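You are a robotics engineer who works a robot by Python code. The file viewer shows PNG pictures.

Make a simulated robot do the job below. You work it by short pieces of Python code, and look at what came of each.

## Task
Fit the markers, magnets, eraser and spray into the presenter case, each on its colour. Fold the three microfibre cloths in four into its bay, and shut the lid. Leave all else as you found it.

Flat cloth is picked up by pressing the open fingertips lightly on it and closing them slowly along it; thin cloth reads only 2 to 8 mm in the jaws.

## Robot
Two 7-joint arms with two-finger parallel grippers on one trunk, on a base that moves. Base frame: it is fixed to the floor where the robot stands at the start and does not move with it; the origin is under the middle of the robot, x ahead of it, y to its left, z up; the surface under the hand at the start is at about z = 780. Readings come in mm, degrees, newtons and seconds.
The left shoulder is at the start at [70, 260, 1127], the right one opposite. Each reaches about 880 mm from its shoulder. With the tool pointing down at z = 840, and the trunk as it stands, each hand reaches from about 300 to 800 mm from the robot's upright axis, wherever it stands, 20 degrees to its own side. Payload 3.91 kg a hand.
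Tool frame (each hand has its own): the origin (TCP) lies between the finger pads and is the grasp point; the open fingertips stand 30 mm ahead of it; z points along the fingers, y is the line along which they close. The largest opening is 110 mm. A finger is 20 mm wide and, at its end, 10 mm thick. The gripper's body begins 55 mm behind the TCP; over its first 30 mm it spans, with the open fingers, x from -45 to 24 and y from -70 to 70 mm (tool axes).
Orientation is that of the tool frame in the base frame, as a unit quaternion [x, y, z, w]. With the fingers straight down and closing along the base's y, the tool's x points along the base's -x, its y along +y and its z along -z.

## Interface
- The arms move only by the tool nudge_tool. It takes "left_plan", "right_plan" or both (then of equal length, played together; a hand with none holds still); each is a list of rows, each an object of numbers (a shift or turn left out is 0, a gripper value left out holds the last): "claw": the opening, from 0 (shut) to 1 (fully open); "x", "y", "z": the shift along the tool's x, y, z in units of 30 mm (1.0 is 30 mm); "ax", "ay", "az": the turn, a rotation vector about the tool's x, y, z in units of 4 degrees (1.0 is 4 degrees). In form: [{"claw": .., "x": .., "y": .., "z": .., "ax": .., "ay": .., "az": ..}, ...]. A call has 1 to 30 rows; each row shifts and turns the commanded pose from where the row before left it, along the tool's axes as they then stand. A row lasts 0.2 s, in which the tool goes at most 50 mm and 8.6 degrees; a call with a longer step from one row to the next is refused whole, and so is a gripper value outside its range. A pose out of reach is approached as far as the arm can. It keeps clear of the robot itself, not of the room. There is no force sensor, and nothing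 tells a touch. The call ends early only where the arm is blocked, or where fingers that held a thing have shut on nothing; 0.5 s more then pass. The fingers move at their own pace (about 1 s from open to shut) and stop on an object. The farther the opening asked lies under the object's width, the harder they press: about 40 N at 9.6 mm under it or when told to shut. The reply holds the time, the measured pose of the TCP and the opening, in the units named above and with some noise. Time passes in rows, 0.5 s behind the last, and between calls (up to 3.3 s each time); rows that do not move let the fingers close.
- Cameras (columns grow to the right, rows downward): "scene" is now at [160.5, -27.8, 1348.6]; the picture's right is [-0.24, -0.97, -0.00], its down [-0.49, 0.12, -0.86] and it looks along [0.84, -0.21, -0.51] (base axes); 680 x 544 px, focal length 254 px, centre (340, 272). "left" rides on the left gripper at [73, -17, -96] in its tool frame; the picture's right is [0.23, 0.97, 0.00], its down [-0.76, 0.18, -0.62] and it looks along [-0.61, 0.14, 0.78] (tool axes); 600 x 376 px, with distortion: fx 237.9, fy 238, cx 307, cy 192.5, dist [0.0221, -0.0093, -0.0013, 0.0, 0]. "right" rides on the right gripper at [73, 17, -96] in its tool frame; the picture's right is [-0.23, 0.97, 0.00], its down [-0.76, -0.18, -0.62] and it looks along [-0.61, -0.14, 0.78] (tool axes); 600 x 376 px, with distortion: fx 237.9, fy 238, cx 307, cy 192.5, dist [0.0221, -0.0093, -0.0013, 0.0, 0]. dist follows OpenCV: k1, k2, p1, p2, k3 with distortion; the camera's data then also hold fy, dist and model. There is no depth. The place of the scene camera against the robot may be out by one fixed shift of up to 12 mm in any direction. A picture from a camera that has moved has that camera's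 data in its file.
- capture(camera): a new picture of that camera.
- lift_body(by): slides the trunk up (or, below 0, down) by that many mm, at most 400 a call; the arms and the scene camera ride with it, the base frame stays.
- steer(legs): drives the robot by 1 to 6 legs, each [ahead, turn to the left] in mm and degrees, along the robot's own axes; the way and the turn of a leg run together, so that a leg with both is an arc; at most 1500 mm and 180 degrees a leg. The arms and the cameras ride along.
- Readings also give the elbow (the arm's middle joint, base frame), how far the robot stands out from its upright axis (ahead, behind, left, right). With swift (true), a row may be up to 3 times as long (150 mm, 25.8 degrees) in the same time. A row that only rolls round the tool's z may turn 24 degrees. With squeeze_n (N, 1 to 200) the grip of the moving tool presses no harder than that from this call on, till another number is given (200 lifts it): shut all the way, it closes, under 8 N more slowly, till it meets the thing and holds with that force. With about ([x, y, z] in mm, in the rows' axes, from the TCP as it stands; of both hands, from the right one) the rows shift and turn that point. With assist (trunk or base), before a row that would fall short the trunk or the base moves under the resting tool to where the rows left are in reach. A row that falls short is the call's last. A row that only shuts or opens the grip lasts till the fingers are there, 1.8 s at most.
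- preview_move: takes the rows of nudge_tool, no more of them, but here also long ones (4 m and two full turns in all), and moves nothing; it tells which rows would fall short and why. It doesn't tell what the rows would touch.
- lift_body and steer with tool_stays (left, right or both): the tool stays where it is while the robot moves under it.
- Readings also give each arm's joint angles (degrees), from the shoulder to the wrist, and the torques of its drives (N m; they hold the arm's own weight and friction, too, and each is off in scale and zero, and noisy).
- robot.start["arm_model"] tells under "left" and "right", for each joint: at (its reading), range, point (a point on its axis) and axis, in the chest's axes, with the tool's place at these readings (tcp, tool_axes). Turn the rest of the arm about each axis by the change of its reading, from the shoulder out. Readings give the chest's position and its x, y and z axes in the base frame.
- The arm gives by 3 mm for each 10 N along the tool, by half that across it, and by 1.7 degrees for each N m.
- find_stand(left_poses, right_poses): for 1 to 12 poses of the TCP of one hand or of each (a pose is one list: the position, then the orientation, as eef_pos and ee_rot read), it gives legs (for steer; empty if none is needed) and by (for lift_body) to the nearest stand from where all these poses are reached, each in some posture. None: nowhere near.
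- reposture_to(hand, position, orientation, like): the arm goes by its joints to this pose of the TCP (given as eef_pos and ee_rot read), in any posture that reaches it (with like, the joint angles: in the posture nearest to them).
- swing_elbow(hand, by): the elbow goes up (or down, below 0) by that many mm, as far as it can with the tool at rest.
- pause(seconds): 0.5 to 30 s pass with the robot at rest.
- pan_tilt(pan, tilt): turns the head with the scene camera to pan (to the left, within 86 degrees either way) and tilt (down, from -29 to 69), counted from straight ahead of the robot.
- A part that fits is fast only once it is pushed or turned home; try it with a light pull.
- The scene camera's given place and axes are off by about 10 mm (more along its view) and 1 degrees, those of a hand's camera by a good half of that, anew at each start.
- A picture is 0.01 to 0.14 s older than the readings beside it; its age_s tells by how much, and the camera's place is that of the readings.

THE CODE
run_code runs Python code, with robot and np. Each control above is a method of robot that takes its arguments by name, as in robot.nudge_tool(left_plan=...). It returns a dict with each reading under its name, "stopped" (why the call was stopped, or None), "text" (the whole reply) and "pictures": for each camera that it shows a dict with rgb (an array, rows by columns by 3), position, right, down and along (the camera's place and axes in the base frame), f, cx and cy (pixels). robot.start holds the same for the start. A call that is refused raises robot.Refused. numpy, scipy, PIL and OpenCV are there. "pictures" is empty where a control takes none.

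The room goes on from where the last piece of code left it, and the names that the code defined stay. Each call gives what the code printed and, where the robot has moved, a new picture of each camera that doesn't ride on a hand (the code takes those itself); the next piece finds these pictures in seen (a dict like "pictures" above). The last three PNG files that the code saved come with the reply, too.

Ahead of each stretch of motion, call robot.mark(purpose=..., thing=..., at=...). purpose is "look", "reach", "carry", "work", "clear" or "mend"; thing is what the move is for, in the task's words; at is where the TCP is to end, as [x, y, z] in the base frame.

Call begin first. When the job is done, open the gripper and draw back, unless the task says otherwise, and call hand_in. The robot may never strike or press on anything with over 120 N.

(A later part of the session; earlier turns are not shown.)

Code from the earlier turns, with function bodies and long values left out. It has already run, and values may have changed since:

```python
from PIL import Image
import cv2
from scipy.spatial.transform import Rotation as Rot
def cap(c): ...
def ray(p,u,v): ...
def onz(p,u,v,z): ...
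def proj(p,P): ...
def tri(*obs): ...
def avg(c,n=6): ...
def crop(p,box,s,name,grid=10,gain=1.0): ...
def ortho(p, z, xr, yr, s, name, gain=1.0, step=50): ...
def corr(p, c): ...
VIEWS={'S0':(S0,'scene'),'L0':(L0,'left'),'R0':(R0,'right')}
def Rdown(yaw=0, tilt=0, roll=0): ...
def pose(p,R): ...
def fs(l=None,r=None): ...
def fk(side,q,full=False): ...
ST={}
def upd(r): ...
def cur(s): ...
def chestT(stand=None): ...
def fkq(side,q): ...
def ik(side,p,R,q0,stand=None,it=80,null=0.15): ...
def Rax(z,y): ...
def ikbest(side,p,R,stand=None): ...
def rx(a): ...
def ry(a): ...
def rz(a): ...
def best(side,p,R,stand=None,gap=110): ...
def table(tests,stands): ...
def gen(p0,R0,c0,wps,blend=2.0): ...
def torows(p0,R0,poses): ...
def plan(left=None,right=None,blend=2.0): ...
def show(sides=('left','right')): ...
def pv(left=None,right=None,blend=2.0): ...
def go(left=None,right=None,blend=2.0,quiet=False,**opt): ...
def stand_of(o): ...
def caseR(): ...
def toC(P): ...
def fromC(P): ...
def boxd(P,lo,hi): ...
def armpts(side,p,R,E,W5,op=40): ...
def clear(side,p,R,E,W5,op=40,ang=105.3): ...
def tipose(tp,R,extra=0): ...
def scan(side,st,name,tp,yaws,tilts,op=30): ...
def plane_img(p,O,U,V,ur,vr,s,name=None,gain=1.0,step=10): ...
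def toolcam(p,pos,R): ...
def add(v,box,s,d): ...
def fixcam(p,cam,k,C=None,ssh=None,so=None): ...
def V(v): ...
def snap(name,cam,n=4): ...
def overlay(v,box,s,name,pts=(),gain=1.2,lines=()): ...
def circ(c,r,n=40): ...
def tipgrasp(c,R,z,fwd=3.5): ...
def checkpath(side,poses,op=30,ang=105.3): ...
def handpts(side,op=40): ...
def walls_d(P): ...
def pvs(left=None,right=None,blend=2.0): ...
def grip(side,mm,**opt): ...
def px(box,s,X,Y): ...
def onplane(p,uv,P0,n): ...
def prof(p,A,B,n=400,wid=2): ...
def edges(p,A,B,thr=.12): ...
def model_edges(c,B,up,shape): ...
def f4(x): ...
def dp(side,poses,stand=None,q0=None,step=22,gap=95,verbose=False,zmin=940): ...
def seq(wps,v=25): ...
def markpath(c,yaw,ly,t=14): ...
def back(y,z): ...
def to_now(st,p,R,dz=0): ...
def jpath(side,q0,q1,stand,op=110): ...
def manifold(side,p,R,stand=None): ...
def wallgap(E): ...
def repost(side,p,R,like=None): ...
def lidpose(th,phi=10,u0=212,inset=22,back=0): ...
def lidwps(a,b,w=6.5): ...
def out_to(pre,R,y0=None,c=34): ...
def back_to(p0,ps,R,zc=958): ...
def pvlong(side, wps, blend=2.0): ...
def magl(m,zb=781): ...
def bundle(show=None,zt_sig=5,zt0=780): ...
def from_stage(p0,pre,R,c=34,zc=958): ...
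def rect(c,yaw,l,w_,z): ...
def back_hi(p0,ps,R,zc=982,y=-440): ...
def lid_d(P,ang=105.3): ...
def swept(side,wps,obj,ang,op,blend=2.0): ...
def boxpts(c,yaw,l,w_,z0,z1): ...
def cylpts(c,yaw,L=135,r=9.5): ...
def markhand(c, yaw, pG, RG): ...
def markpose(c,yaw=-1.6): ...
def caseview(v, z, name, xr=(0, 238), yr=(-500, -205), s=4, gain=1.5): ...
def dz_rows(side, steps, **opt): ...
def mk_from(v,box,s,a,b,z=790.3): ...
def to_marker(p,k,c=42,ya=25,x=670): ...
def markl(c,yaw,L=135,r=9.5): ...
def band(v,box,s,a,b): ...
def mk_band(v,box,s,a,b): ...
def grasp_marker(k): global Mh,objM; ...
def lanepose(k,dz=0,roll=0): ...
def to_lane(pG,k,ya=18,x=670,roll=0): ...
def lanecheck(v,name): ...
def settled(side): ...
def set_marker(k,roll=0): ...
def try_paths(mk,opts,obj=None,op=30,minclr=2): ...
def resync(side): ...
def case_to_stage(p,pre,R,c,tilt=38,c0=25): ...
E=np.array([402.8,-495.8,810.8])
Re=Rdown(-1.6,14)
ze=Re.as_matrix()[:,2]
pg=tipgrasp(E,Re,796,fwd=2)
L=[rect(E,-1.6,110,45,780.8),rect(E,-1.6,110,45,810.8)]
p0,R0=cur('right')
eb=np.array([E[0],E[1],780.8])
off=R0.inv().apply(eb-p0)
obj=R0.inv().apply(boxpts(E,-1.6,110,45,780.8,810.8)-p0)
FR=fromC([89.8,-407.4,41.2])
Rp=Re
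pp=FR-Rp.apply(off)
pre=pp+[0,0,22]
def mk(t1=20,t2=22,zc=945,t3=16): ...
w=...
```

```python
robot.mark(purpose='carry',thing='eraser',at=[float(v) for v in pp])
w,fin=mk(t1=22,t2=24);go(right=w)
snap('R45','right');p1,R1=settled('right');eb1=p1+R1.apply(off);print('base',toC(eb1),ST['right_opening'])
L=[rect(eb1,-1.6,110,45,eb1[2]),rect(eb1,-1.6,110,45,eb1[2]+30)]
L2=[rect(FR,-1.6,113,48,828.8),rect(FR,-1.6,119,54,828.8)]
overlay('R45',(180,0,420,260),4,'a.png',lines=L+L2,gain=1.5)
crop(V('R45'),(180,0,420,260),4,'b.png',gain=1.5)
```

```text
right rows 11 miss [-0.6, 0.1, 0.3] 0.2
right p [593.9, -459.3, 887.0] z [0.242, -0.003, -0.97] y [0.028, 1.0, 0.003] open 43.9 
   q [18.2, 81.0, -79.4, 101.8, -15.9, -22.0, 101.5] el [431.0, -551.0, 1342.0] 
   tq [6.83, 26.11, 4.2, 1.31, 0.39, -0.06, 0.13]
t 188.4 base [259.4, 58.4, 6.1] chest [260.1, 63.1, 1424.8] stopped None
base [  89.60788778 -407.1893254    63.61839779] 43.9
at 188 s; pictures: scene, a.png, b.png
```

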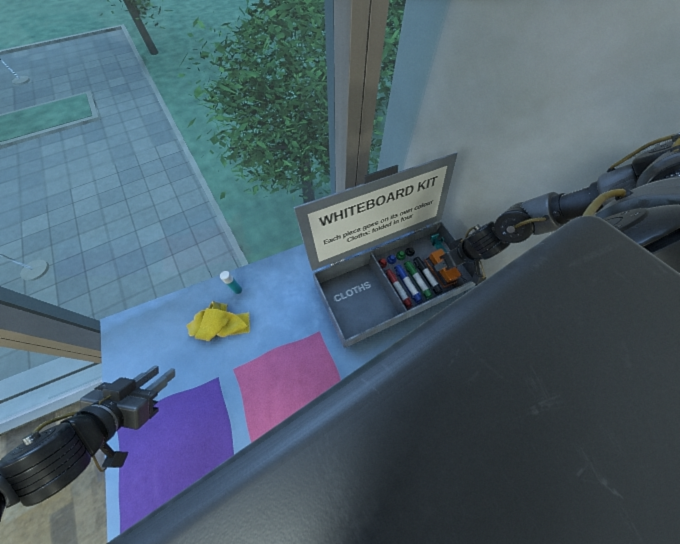

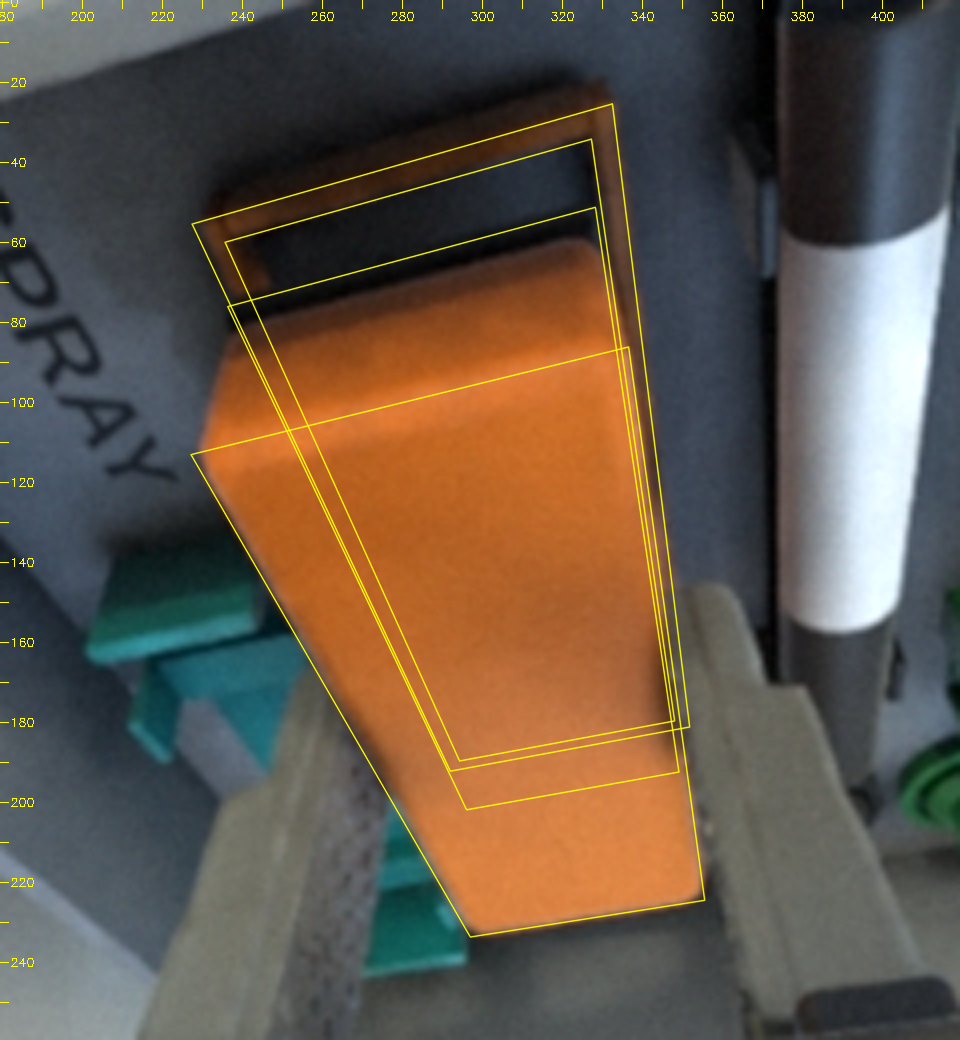

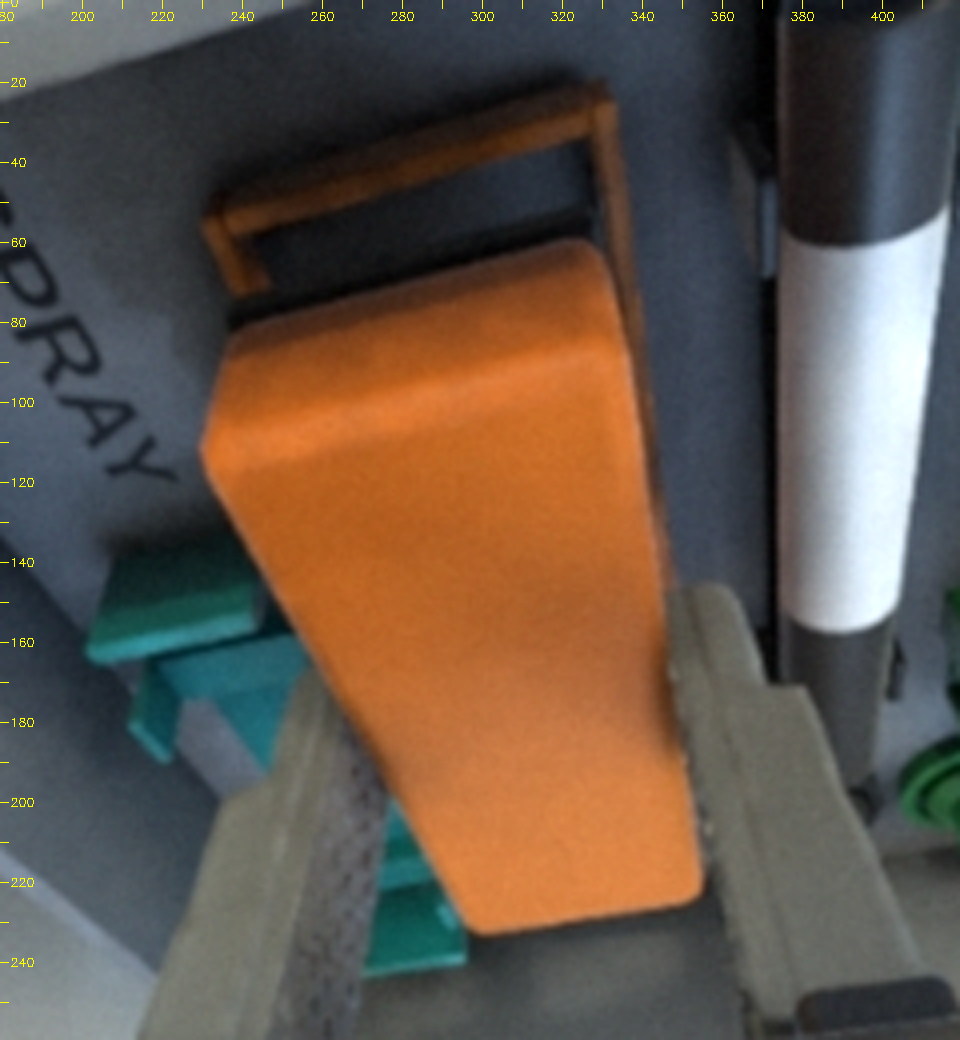

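```python
FR=fromC([89.8,-406.9,41.2]);resync('right');p1,R1=cur('right');pp=FR-R1.apply(off)+[0,0,-1.0]
go(right=[dict(p=pp+[0,0,13],v=12),dict(p=pp,v=6)])
snap('R46','right');p2,R2=settled('right');print(toC(p2+R2.apply(off)))
crop(V('R46'),(180,0,420,260),4,'a.png',gain=1.5)
```

```text
right rows 6 miss [0.2, 0.1, 4.6] 0.42
right p [594.7, -458.9, 868.3] z [0.236, -0.007, -0.972] y [0.026, 1.0, -0.001] open 44.0 
   q [17.6, 78.4, -79.5, 98.2, -15.2, -21.3, 100.5] el [434.0, -546.0, 1326.0] 
   tq [2.22, 19.16, 0.3, 0.89, -0.42, 0.37, -0.01]
t 189.8 base [259.4, 58.4, 6.1] chest [259.7, 64.2, 1424.9] stopped None
[  90.11522661 -407.03184074   44.6773407 ]
at 190 s; pictures: scene, a.png
```

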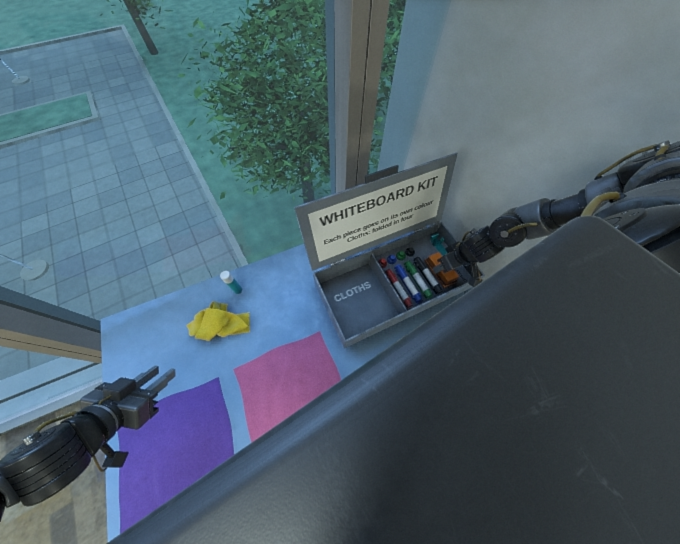

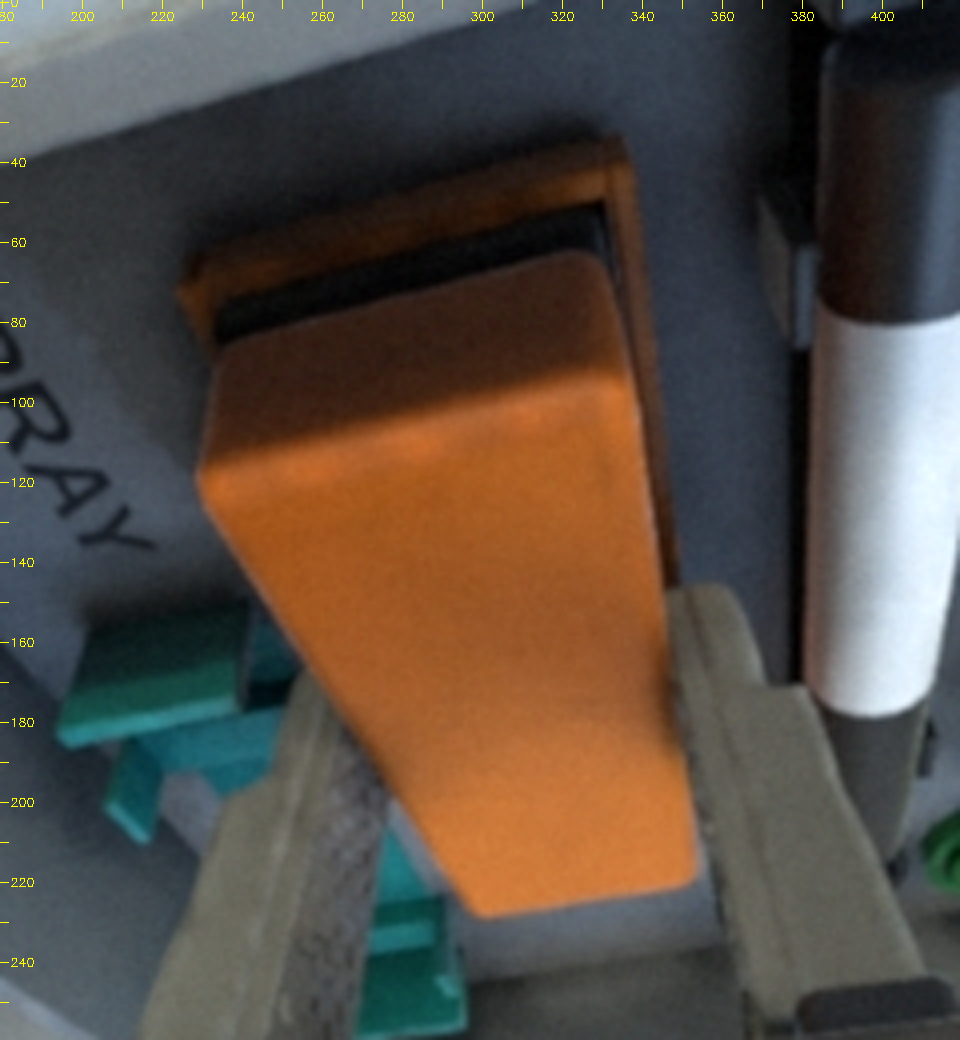

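```python
def eraser_lines(pt,Rt,th,dx=0,dz=0):
    # eraser pitched by th (deg, near end up) about the pads
    piv=pt+Rt.apply([0,0,22]);c=pt+Rt.apply(off)+[dx,0,dz]
    A=Rt*Re.inv();B=Rot.from_rotvec(np.radians(th)*Rt.as_matrix()[:,1])
    out=[]
    for z in (0,30):
        P=A.apply(rect([0,0],-1.6,110,45,z))+c;out.append(B.apply(P-piv)+piv)
    return out
L2=[rect(FR,-1.6,113,48,828.8),rect(FR,-1.6,119,54,828.8)]
L=eraser_lines(p2,R2,3.5);print(toC(L[0]).round(1))
overlay('R46',(200,20,380,240),5,'a.png',lines=L+L2,gain=1.5)
crop(V('R46'),(210,25,350,105),9,'b.png',gain=3.0)
caseview('R46',48.8,'c.png',xr=(15,75),yr=(-445,-370),s=14,gain=3)
```

```text
[[ 143.6 -384.5   41.1]
 [ 143.7 -429.5   41.2]
 [  33.9 -429.6   48.4]
 [  33.9 -384.6   48.3]
 [ 143.6 -384.5   41.1]]
at 190 s; pictures: a.png, b.png, c.png
```

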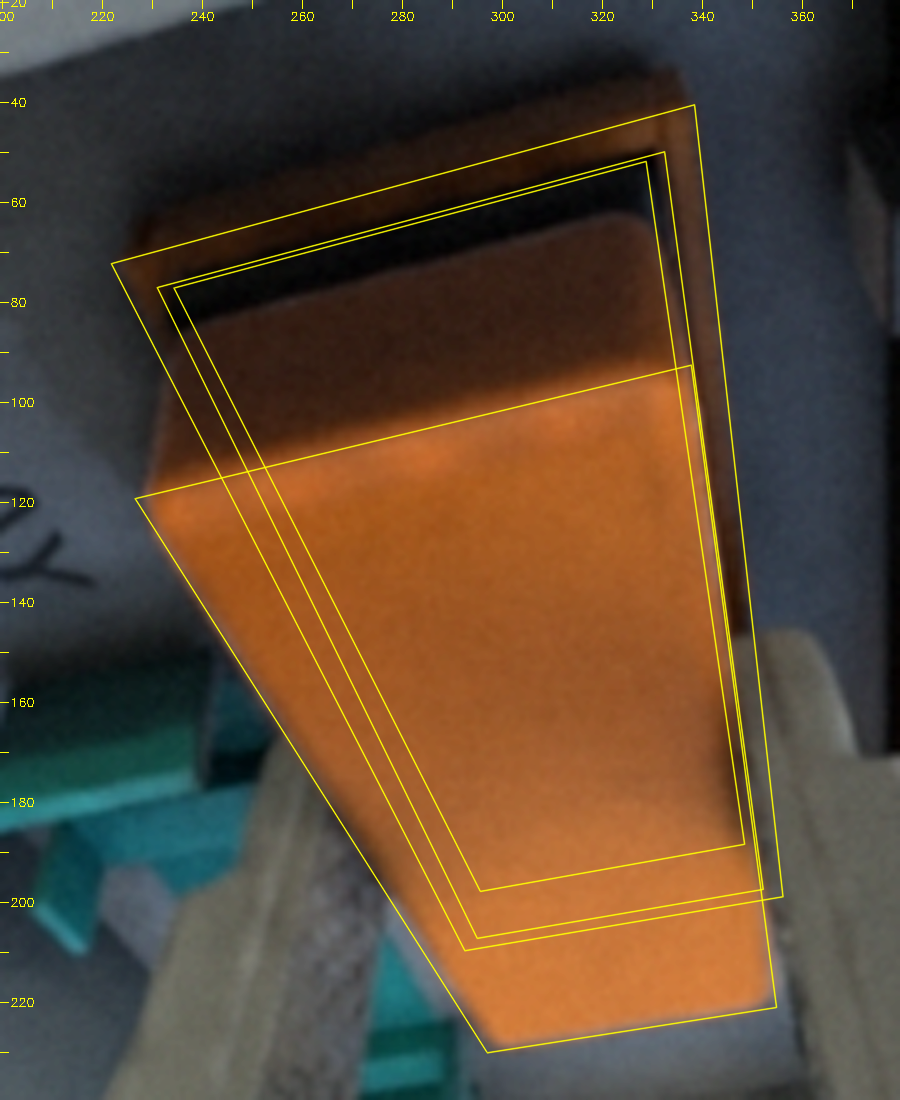

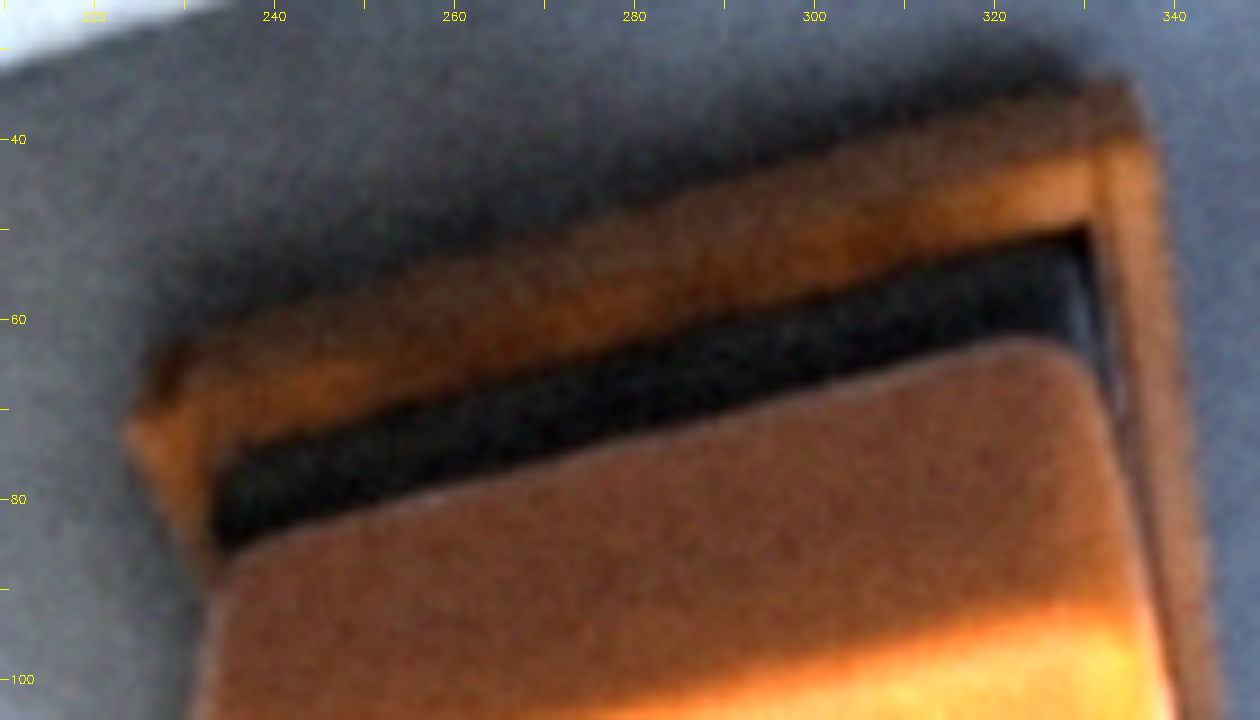

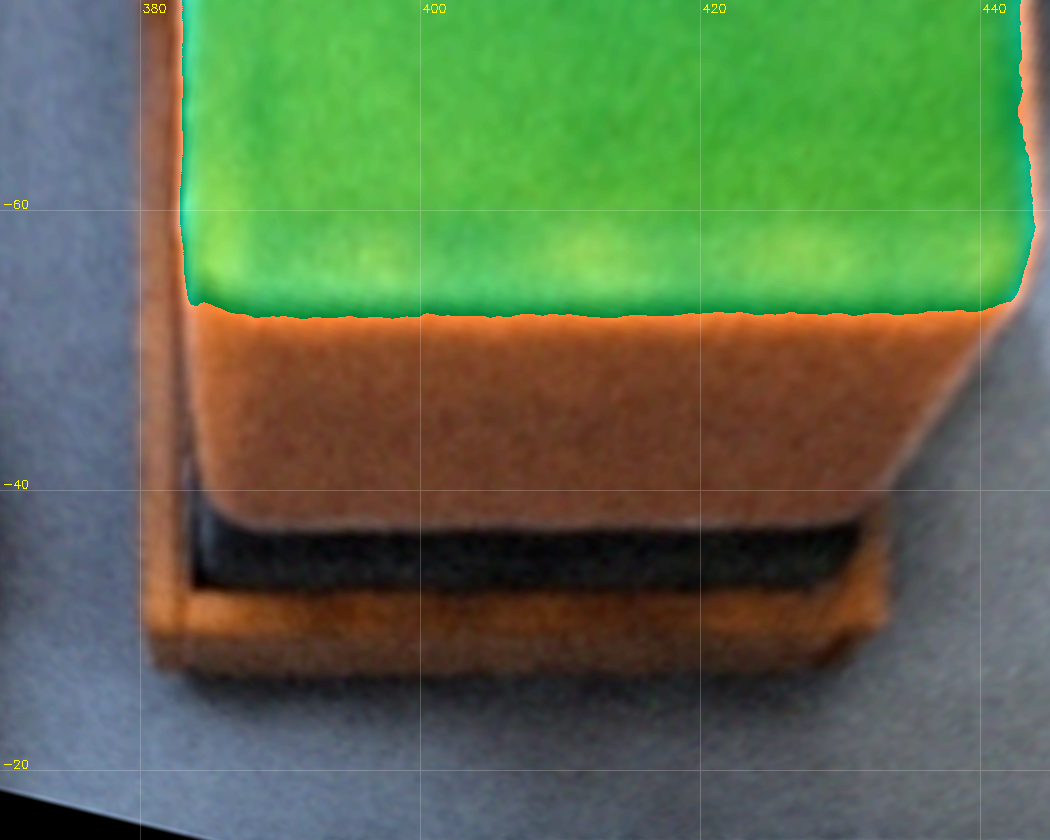

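```python
def shift_rows(side,steps,**opt):
    R=cur(side)[1];rows=[dict(zip('xyz',(float(v) for v in R.inv().apply(s)/30))) for s in steps]
    r=upd(robot.nudge_tool(**{side+'_plan':rows},**opt));print('->',ST[side+'_eef_pos'],ST[side+'_opening'],ST[side+'_joint torques'],r['stopped']);return r
robot.mark(purpose='mend',thing='eraser',at=[float(v) for v in pp+[1.2,.7,0]])
shift_rows('right',[[0.4,0.2,4.2],[1.1,0.5,0],[0,0,-2],[-.3,0,-2.4]])
snap('R47','right');p3,R3=settled('right');print(toC(p3+R3.apply(off)))
overlay('R47',(200,20,380,240),5,'a.png',lines=eraser_lines(p3,R3,0),gain=1.8)
```

```text
-> [594.8, -457.9, 868.2] 43.9 [4.21, 18.9, 1.69, 0.11, -0.34, 0.39, 0.05] None
[  90.46818564 -405.92566869   44.77092675]
at 191 s; pictures: scene, a.png
```

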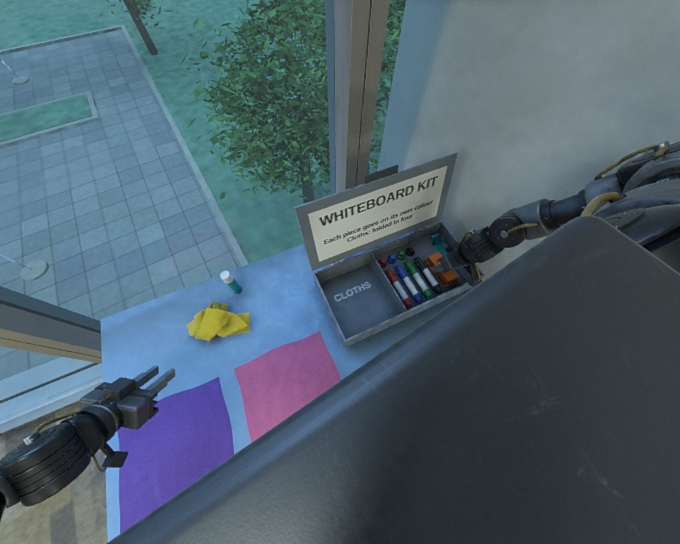

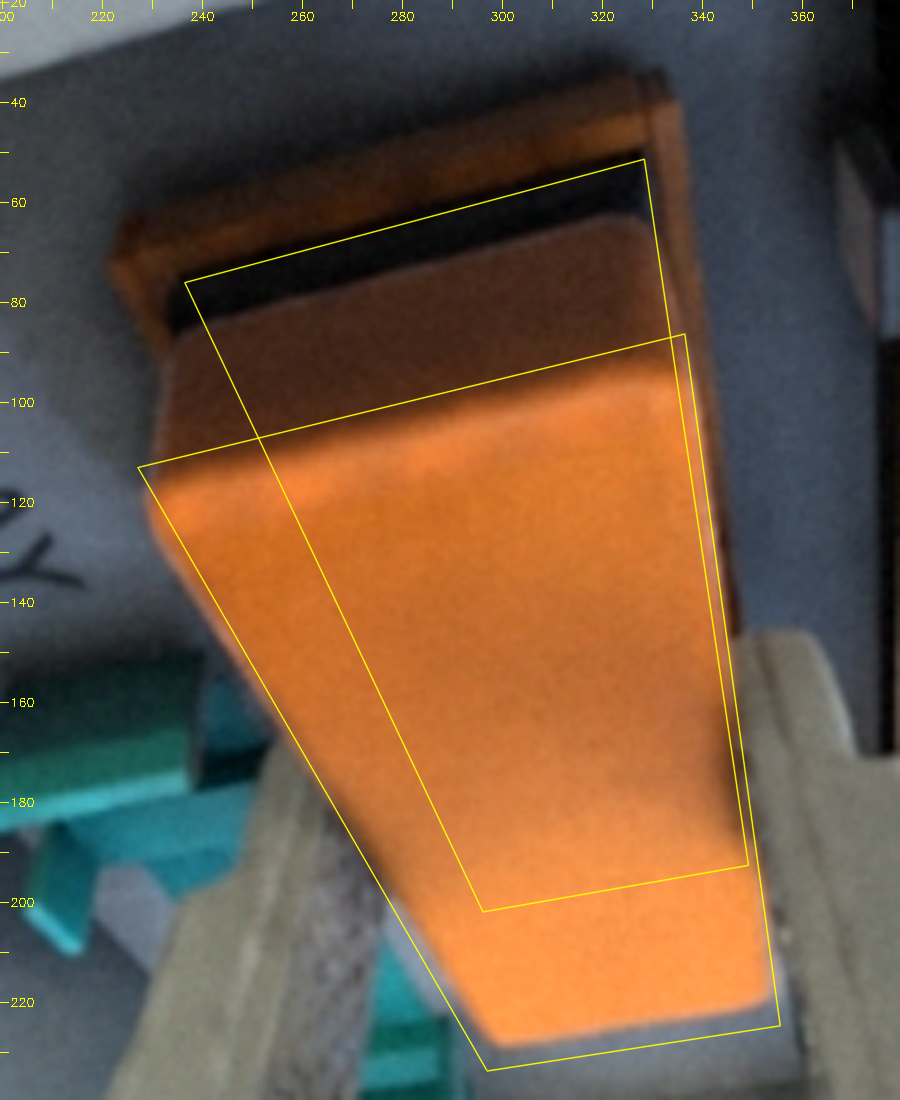

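```python
shift_rows('right',[[0,0,6.0],[0.6,-0.4,0],[0,0,0],[0,0,-2],[0,0,-2],[0,0,-1.8]])
snap('R48','right');p3,R3=settled('right');print(toC(p3+R3.apply(off)))
overlay('R48',(200,20,380,240),5,'a.png',lines=eraser_lines(p3,R3,0),gain=1.8)
```

```text
-> [595.9, -458.4, 867.4] 43.9 [4.9, 21.77, 1.92, 0.79, -0.07, -0.11, 0.02] None
[  92.2129488  -406.46344491   43.82670698]
at 192 s; pictures: scene, a.png
```

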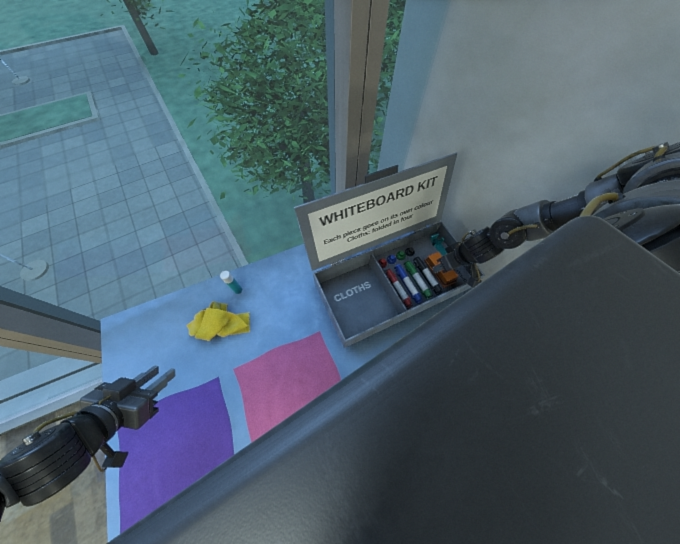

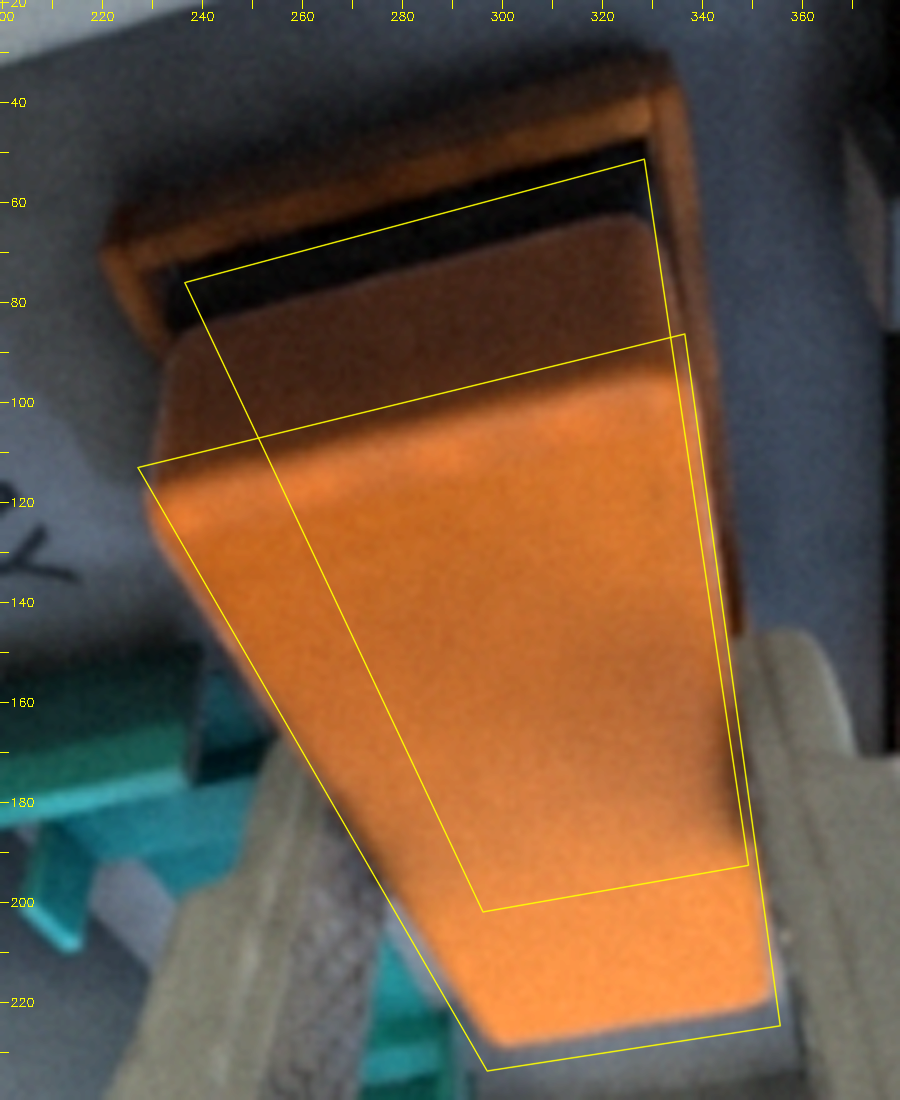

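```python
robot.mark(purpose='clear',thing='eraser',at=[float(v) for v in p3+[0,0,60]])
grip('right',51)
snap('R49','right');p3,R3=settled('right');print(p3)
c=fromC([90.3,-406.8,41.2])
overlay('R49',(200,10,380,240),5,'a.png',lines=[rect(c,-1.6,111,45,821.2),rect(c,-1.6,111,45,851.2)],gain=1.8)
```

```text
grip {'right': 50.8} None
[ 595.43318071 -459.00219311  863.97532612]
at 193 s; pictures: scene, a.png
```

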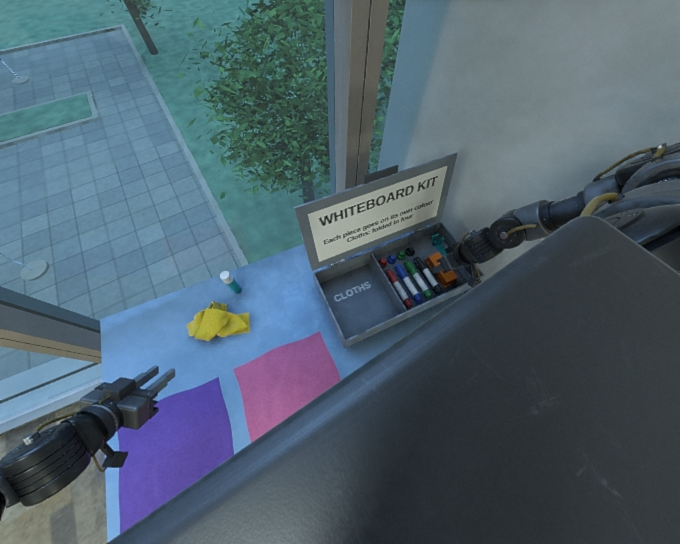

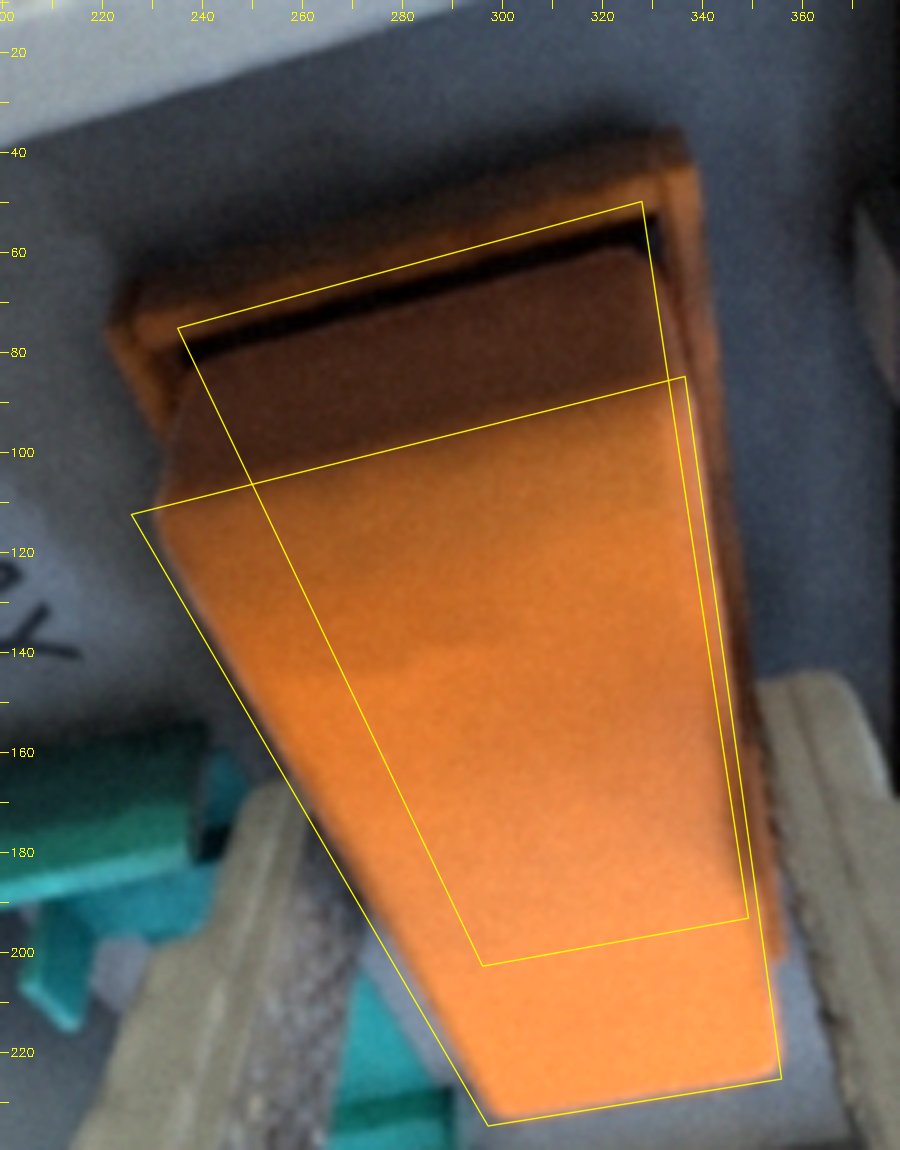

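```python
def tile(items,name,cols=2):
    ims=[]
    for it in items:
        v,box,s=it[:3];g=it[3] if len(it)>3 else 1.6;L=it[4] if len(it)>4 else ()
        overlay(v,box,s,'_t.png',gain=g,lines=L);a=np.array(Image.open('_t.png'));cv2.putText(a,v if isinstance(v,str) else '',(30,40),0,.7,(255,255,255),2);ims.append(a)
    h=max(a.shape[0] for a in ims);w=max(a.shape[1] for a in ims);rows=(len(ims)+cols-1)//cols
    o=np.zeros((rows*h,cols*w,3),np.uint8)
    for i,a in enumerate(ims): o[i//cols*h:i//cols*h+a.shape[0],i%cols*w:i%cols*w+a.shape[1]]=a
    Image.fromarray(o).save(name)
def cbox(x0,x1,y0,y1,z0,z1):
    r=lambda z:[[x0,y0,z],[x1,y0,z],[x1,y1,z],[x0,y1,z],[x0,y0,z]]
    return [fromC(r(z0)),fromC(r(z1))]
def cradle(yc=-463,h=69,hs=69,xs=(84,210),xc=(107,189),wi=16.5,wall=-494):
    L=[]
    for x in (xs[0],xs[1]): L+=cbox(x-1.5,x+1.5,yc-14,yc+14,41.2,hs)
    for x in xc:
        for s in(-1,1): L+=cbox(x-6,x+6,yc+s*wi,yc+s*(wi+2.5),48,h)
    L+=[fromC([[x,wall,z] for x in np.linspace(10,230,12)]) for z in(41.2,90)]
    return L
L=cradle()
tile([('R21',(110,100,270,260),4,1.6,L),('R45',(170,110,330,270),4,1.6,L),('R42',(0,0,160,160),4,1.6,L),('R49',(170,120,330,280),4,1.6,L)],'a.png')
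```

```text
at 193 s; pictures: _t.png, a.png
```

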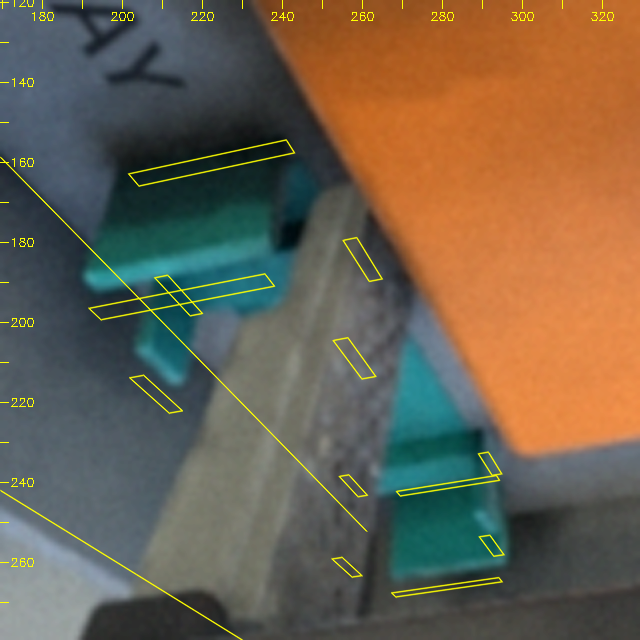

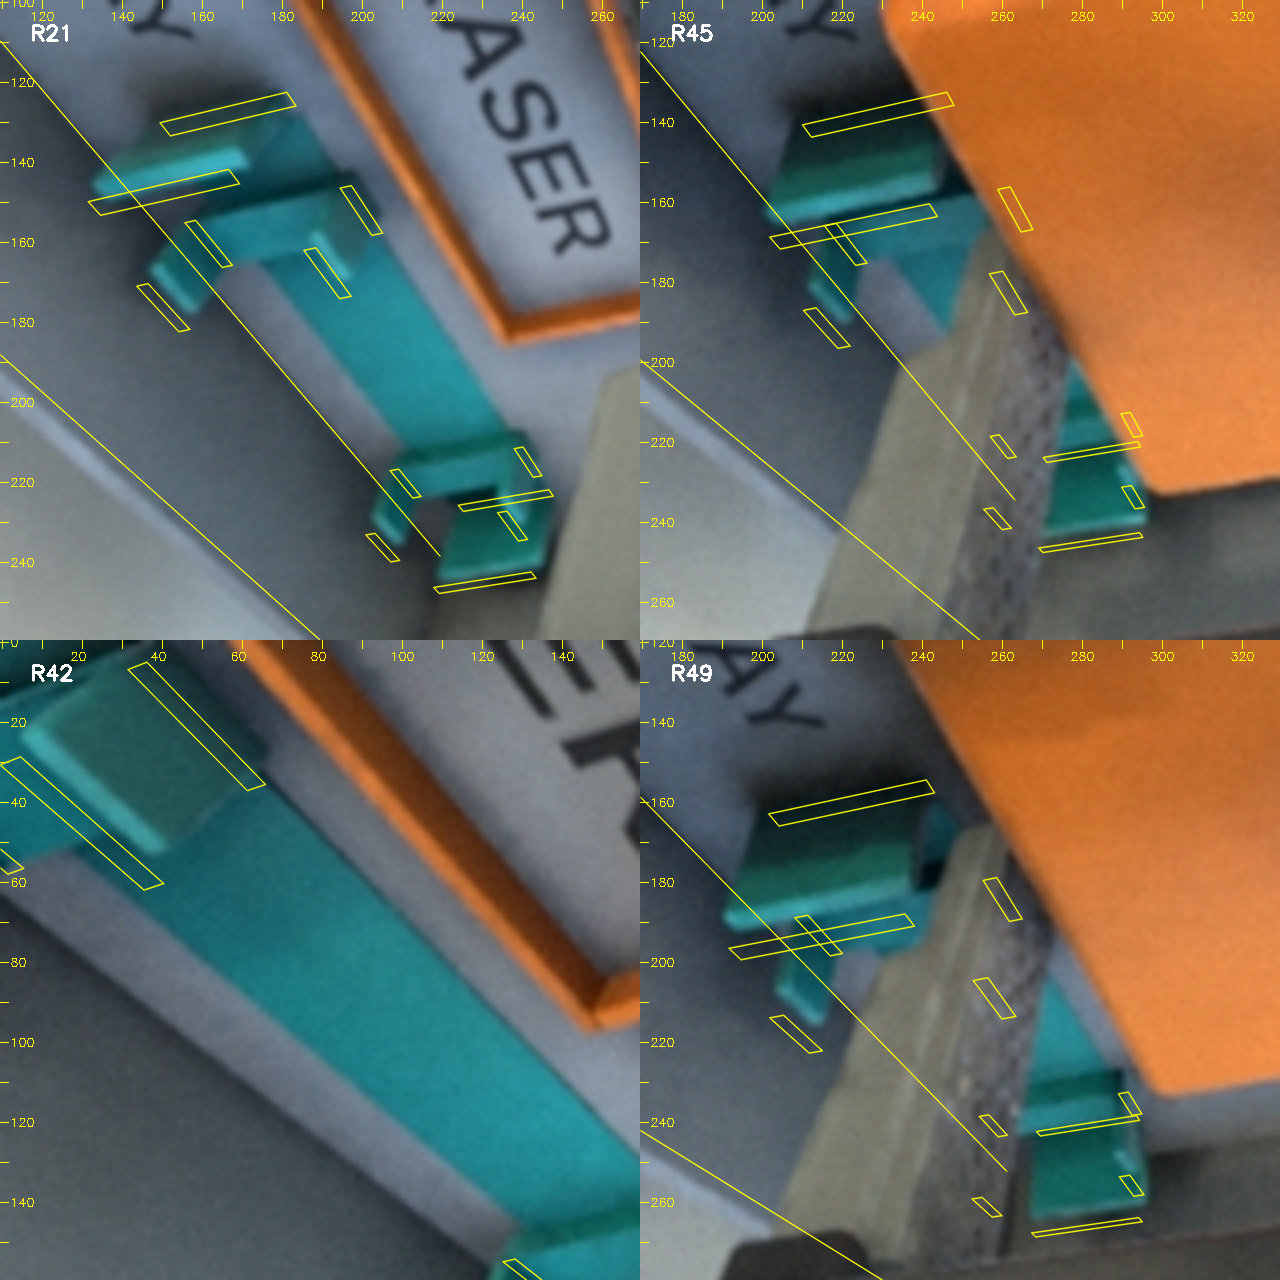

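```python
L=cradle(yc=-463.5,h=65,hs=65,xs=(83.5,210.5),xc=(106,188),wi=16.8,wall=-493.5)
tile([('R21',(110,100,270,260),4,1.6,L),('R45',(170,110,330,270),4,1.6,L),('R42',(0,60,220,280),640/220,1.6,L),('R49',(170,120,330,280),4,1.6,L)],'a.png')
import os;os.remove('_t.png')
tile([('S0',(0,0,10,10),1)],'_x.png') if 0 else None
sp=np.array([859,191.5,780.8])
LS=[circ(sp,15),circ(sp+[0,0,119],15),circ(sp+[0,0,90],15)]
its=[]
for n in VIEWS:
    v=V(n);u=proj(v,[sp+[0,0,60]])[0];d=(sp+[0,0,60]-v['position'])@np.array(v['along']);H,W=v['rgb'].shape[:2]
    if d>0 and 20<u[0]<W-20 and 20<u[1]<H-20: print(n,np.round(v['position']),u.round(),round(d))
```

```text
S0 [ 167.  -24. 1353.] [216. 312.] 790
L0 [ 386.   15. 1331.] [327. 219.] 697
S1 [ 143.    4. 1303.] [273. 150.] 765
S2 [ 144.    4. 1546.] [287. 209.] 972
L1 [ 386.   15. 1573.] [323. 172.] 885
R1 [ 381. -417. 1528.] [540. 134.] 733
L2 [ 362.  400. 1078.] [415. 223.] 532
S3 [ 380.  -55. 1547.] [197. 301.] 770
S4 [ 380.  -55. 1548.] [197. 301.] 770
L11 [ 600. -300.  922.] [494. 208.] 167
S5 [ 381.  -55. 1547.] [197. 301.] 770
S6 [ 393.   37. 1594.] [231. 283.] 826
R6 [ 304. -282.  936.] [572. 106.] 482
S7 [ 390.   36. 1594.] [231. 283.] 827
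S8 [ 391.   36. 1594.] [231. 283.] 827
R8 [ 302. -282.  936.] [571. 106.] 483
R22 [ 513. -383.  949.] [560. 211.] 208
R23 [ 513. -383.  948.] [550. 211.] 207
R25 [664.  46. 929.] [524. 222.] 191
S9 [ 390.   36. 1594.] [231. 283.] 827
R26 [677.  45. 888.] [579. 268.] 155
R29 [702. 107. 928.] [471. 205.] 164
R30 [713. 107. 888.] [511. 257.] 131
R33 [634. 180. 928.] [394. 251.] 221
R34 [645. 178. 887.] [409. 293.] 188
S10 [ 390.   36. 1593.] [231. 283.] 827
R39 [ 602. -350.  957.] [446. 173.] 179
R40 [ 599. -348.  930.] [230. 195.] 167
R42 [ 597. -386.  953.] [138. 207.] 175
at 193 s; pictures: a.png
```

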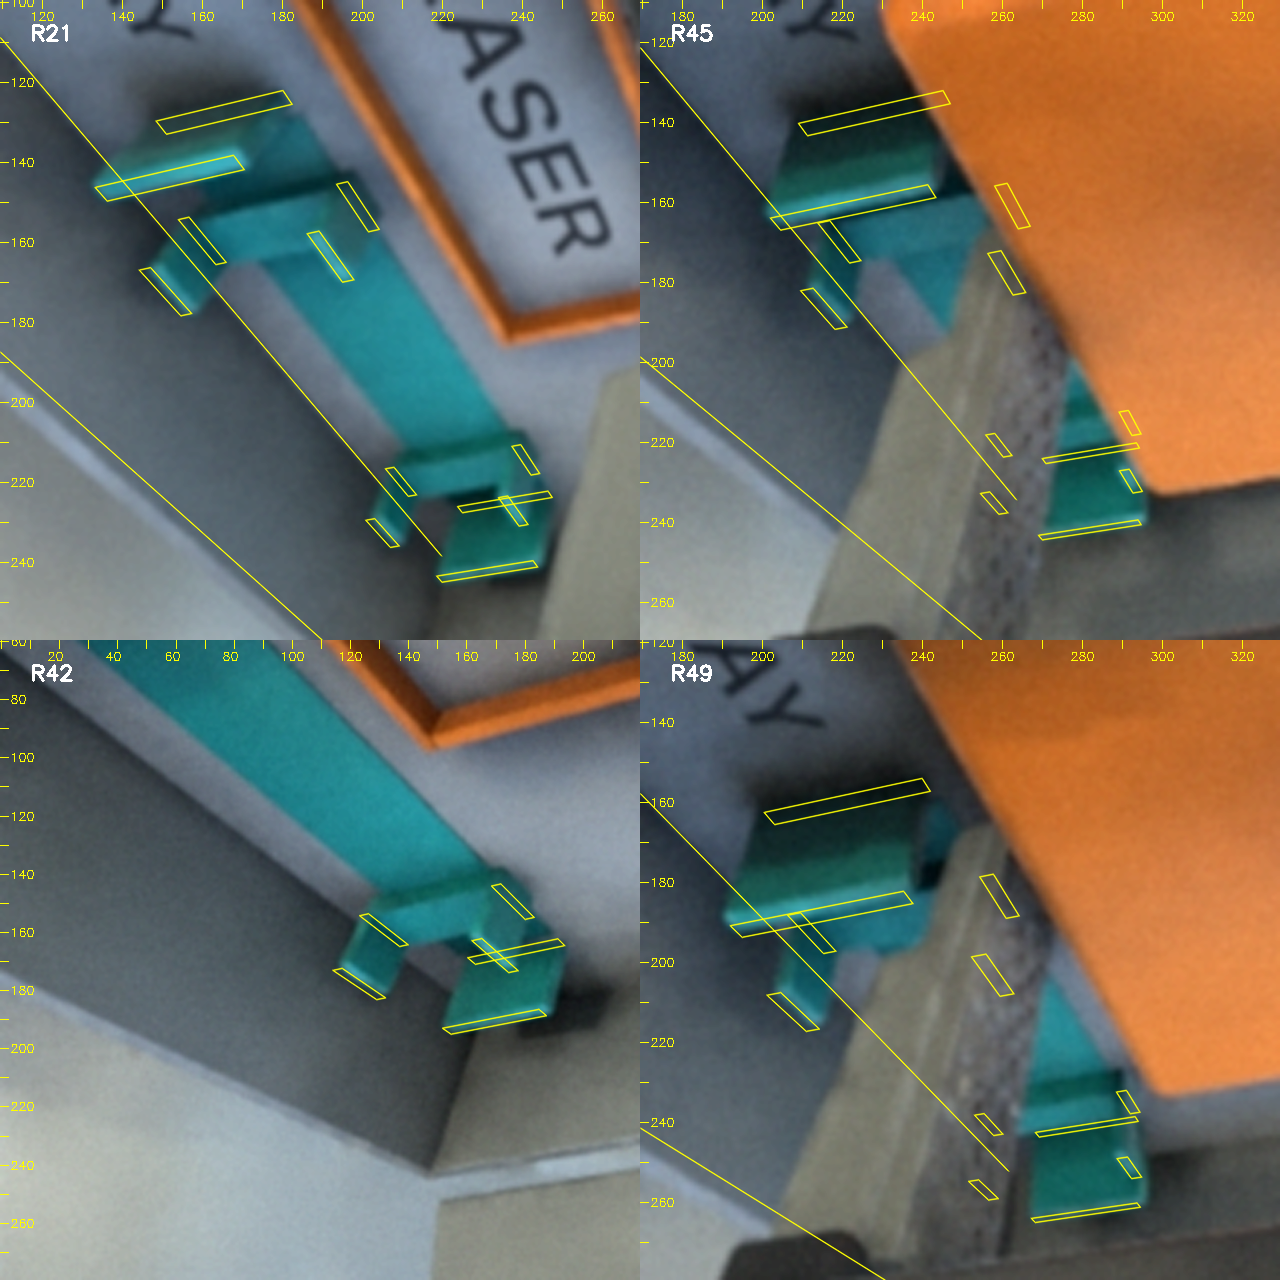

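```python
def bx(v,P,hw,hh):
    u=proj(V(v),[P])[0];H,W=V(v)['rgb'].shape[:2];x0=int(np.clip(u[0]-hw,0,W-2*hw));y0=int(np.clip(u[1]-hh,0,H-2*hh));return (x0,y0,x0+2*hw,y0+2*hh)
def sprl(sp,r=15,H=120): return [circ(sp,r),circ(sp+[0,0,H],r),circ(sp+[0,0,90],r)]
LS=sprl(sp)
tile([(v,bx(v,sp+[0,0,60],80,80),4,1.3,LS) for v in('R33','R34','R29','R25')],'a.png');os.remove('_t.png')
```

```text
at 193 s; pictures: a.png
```

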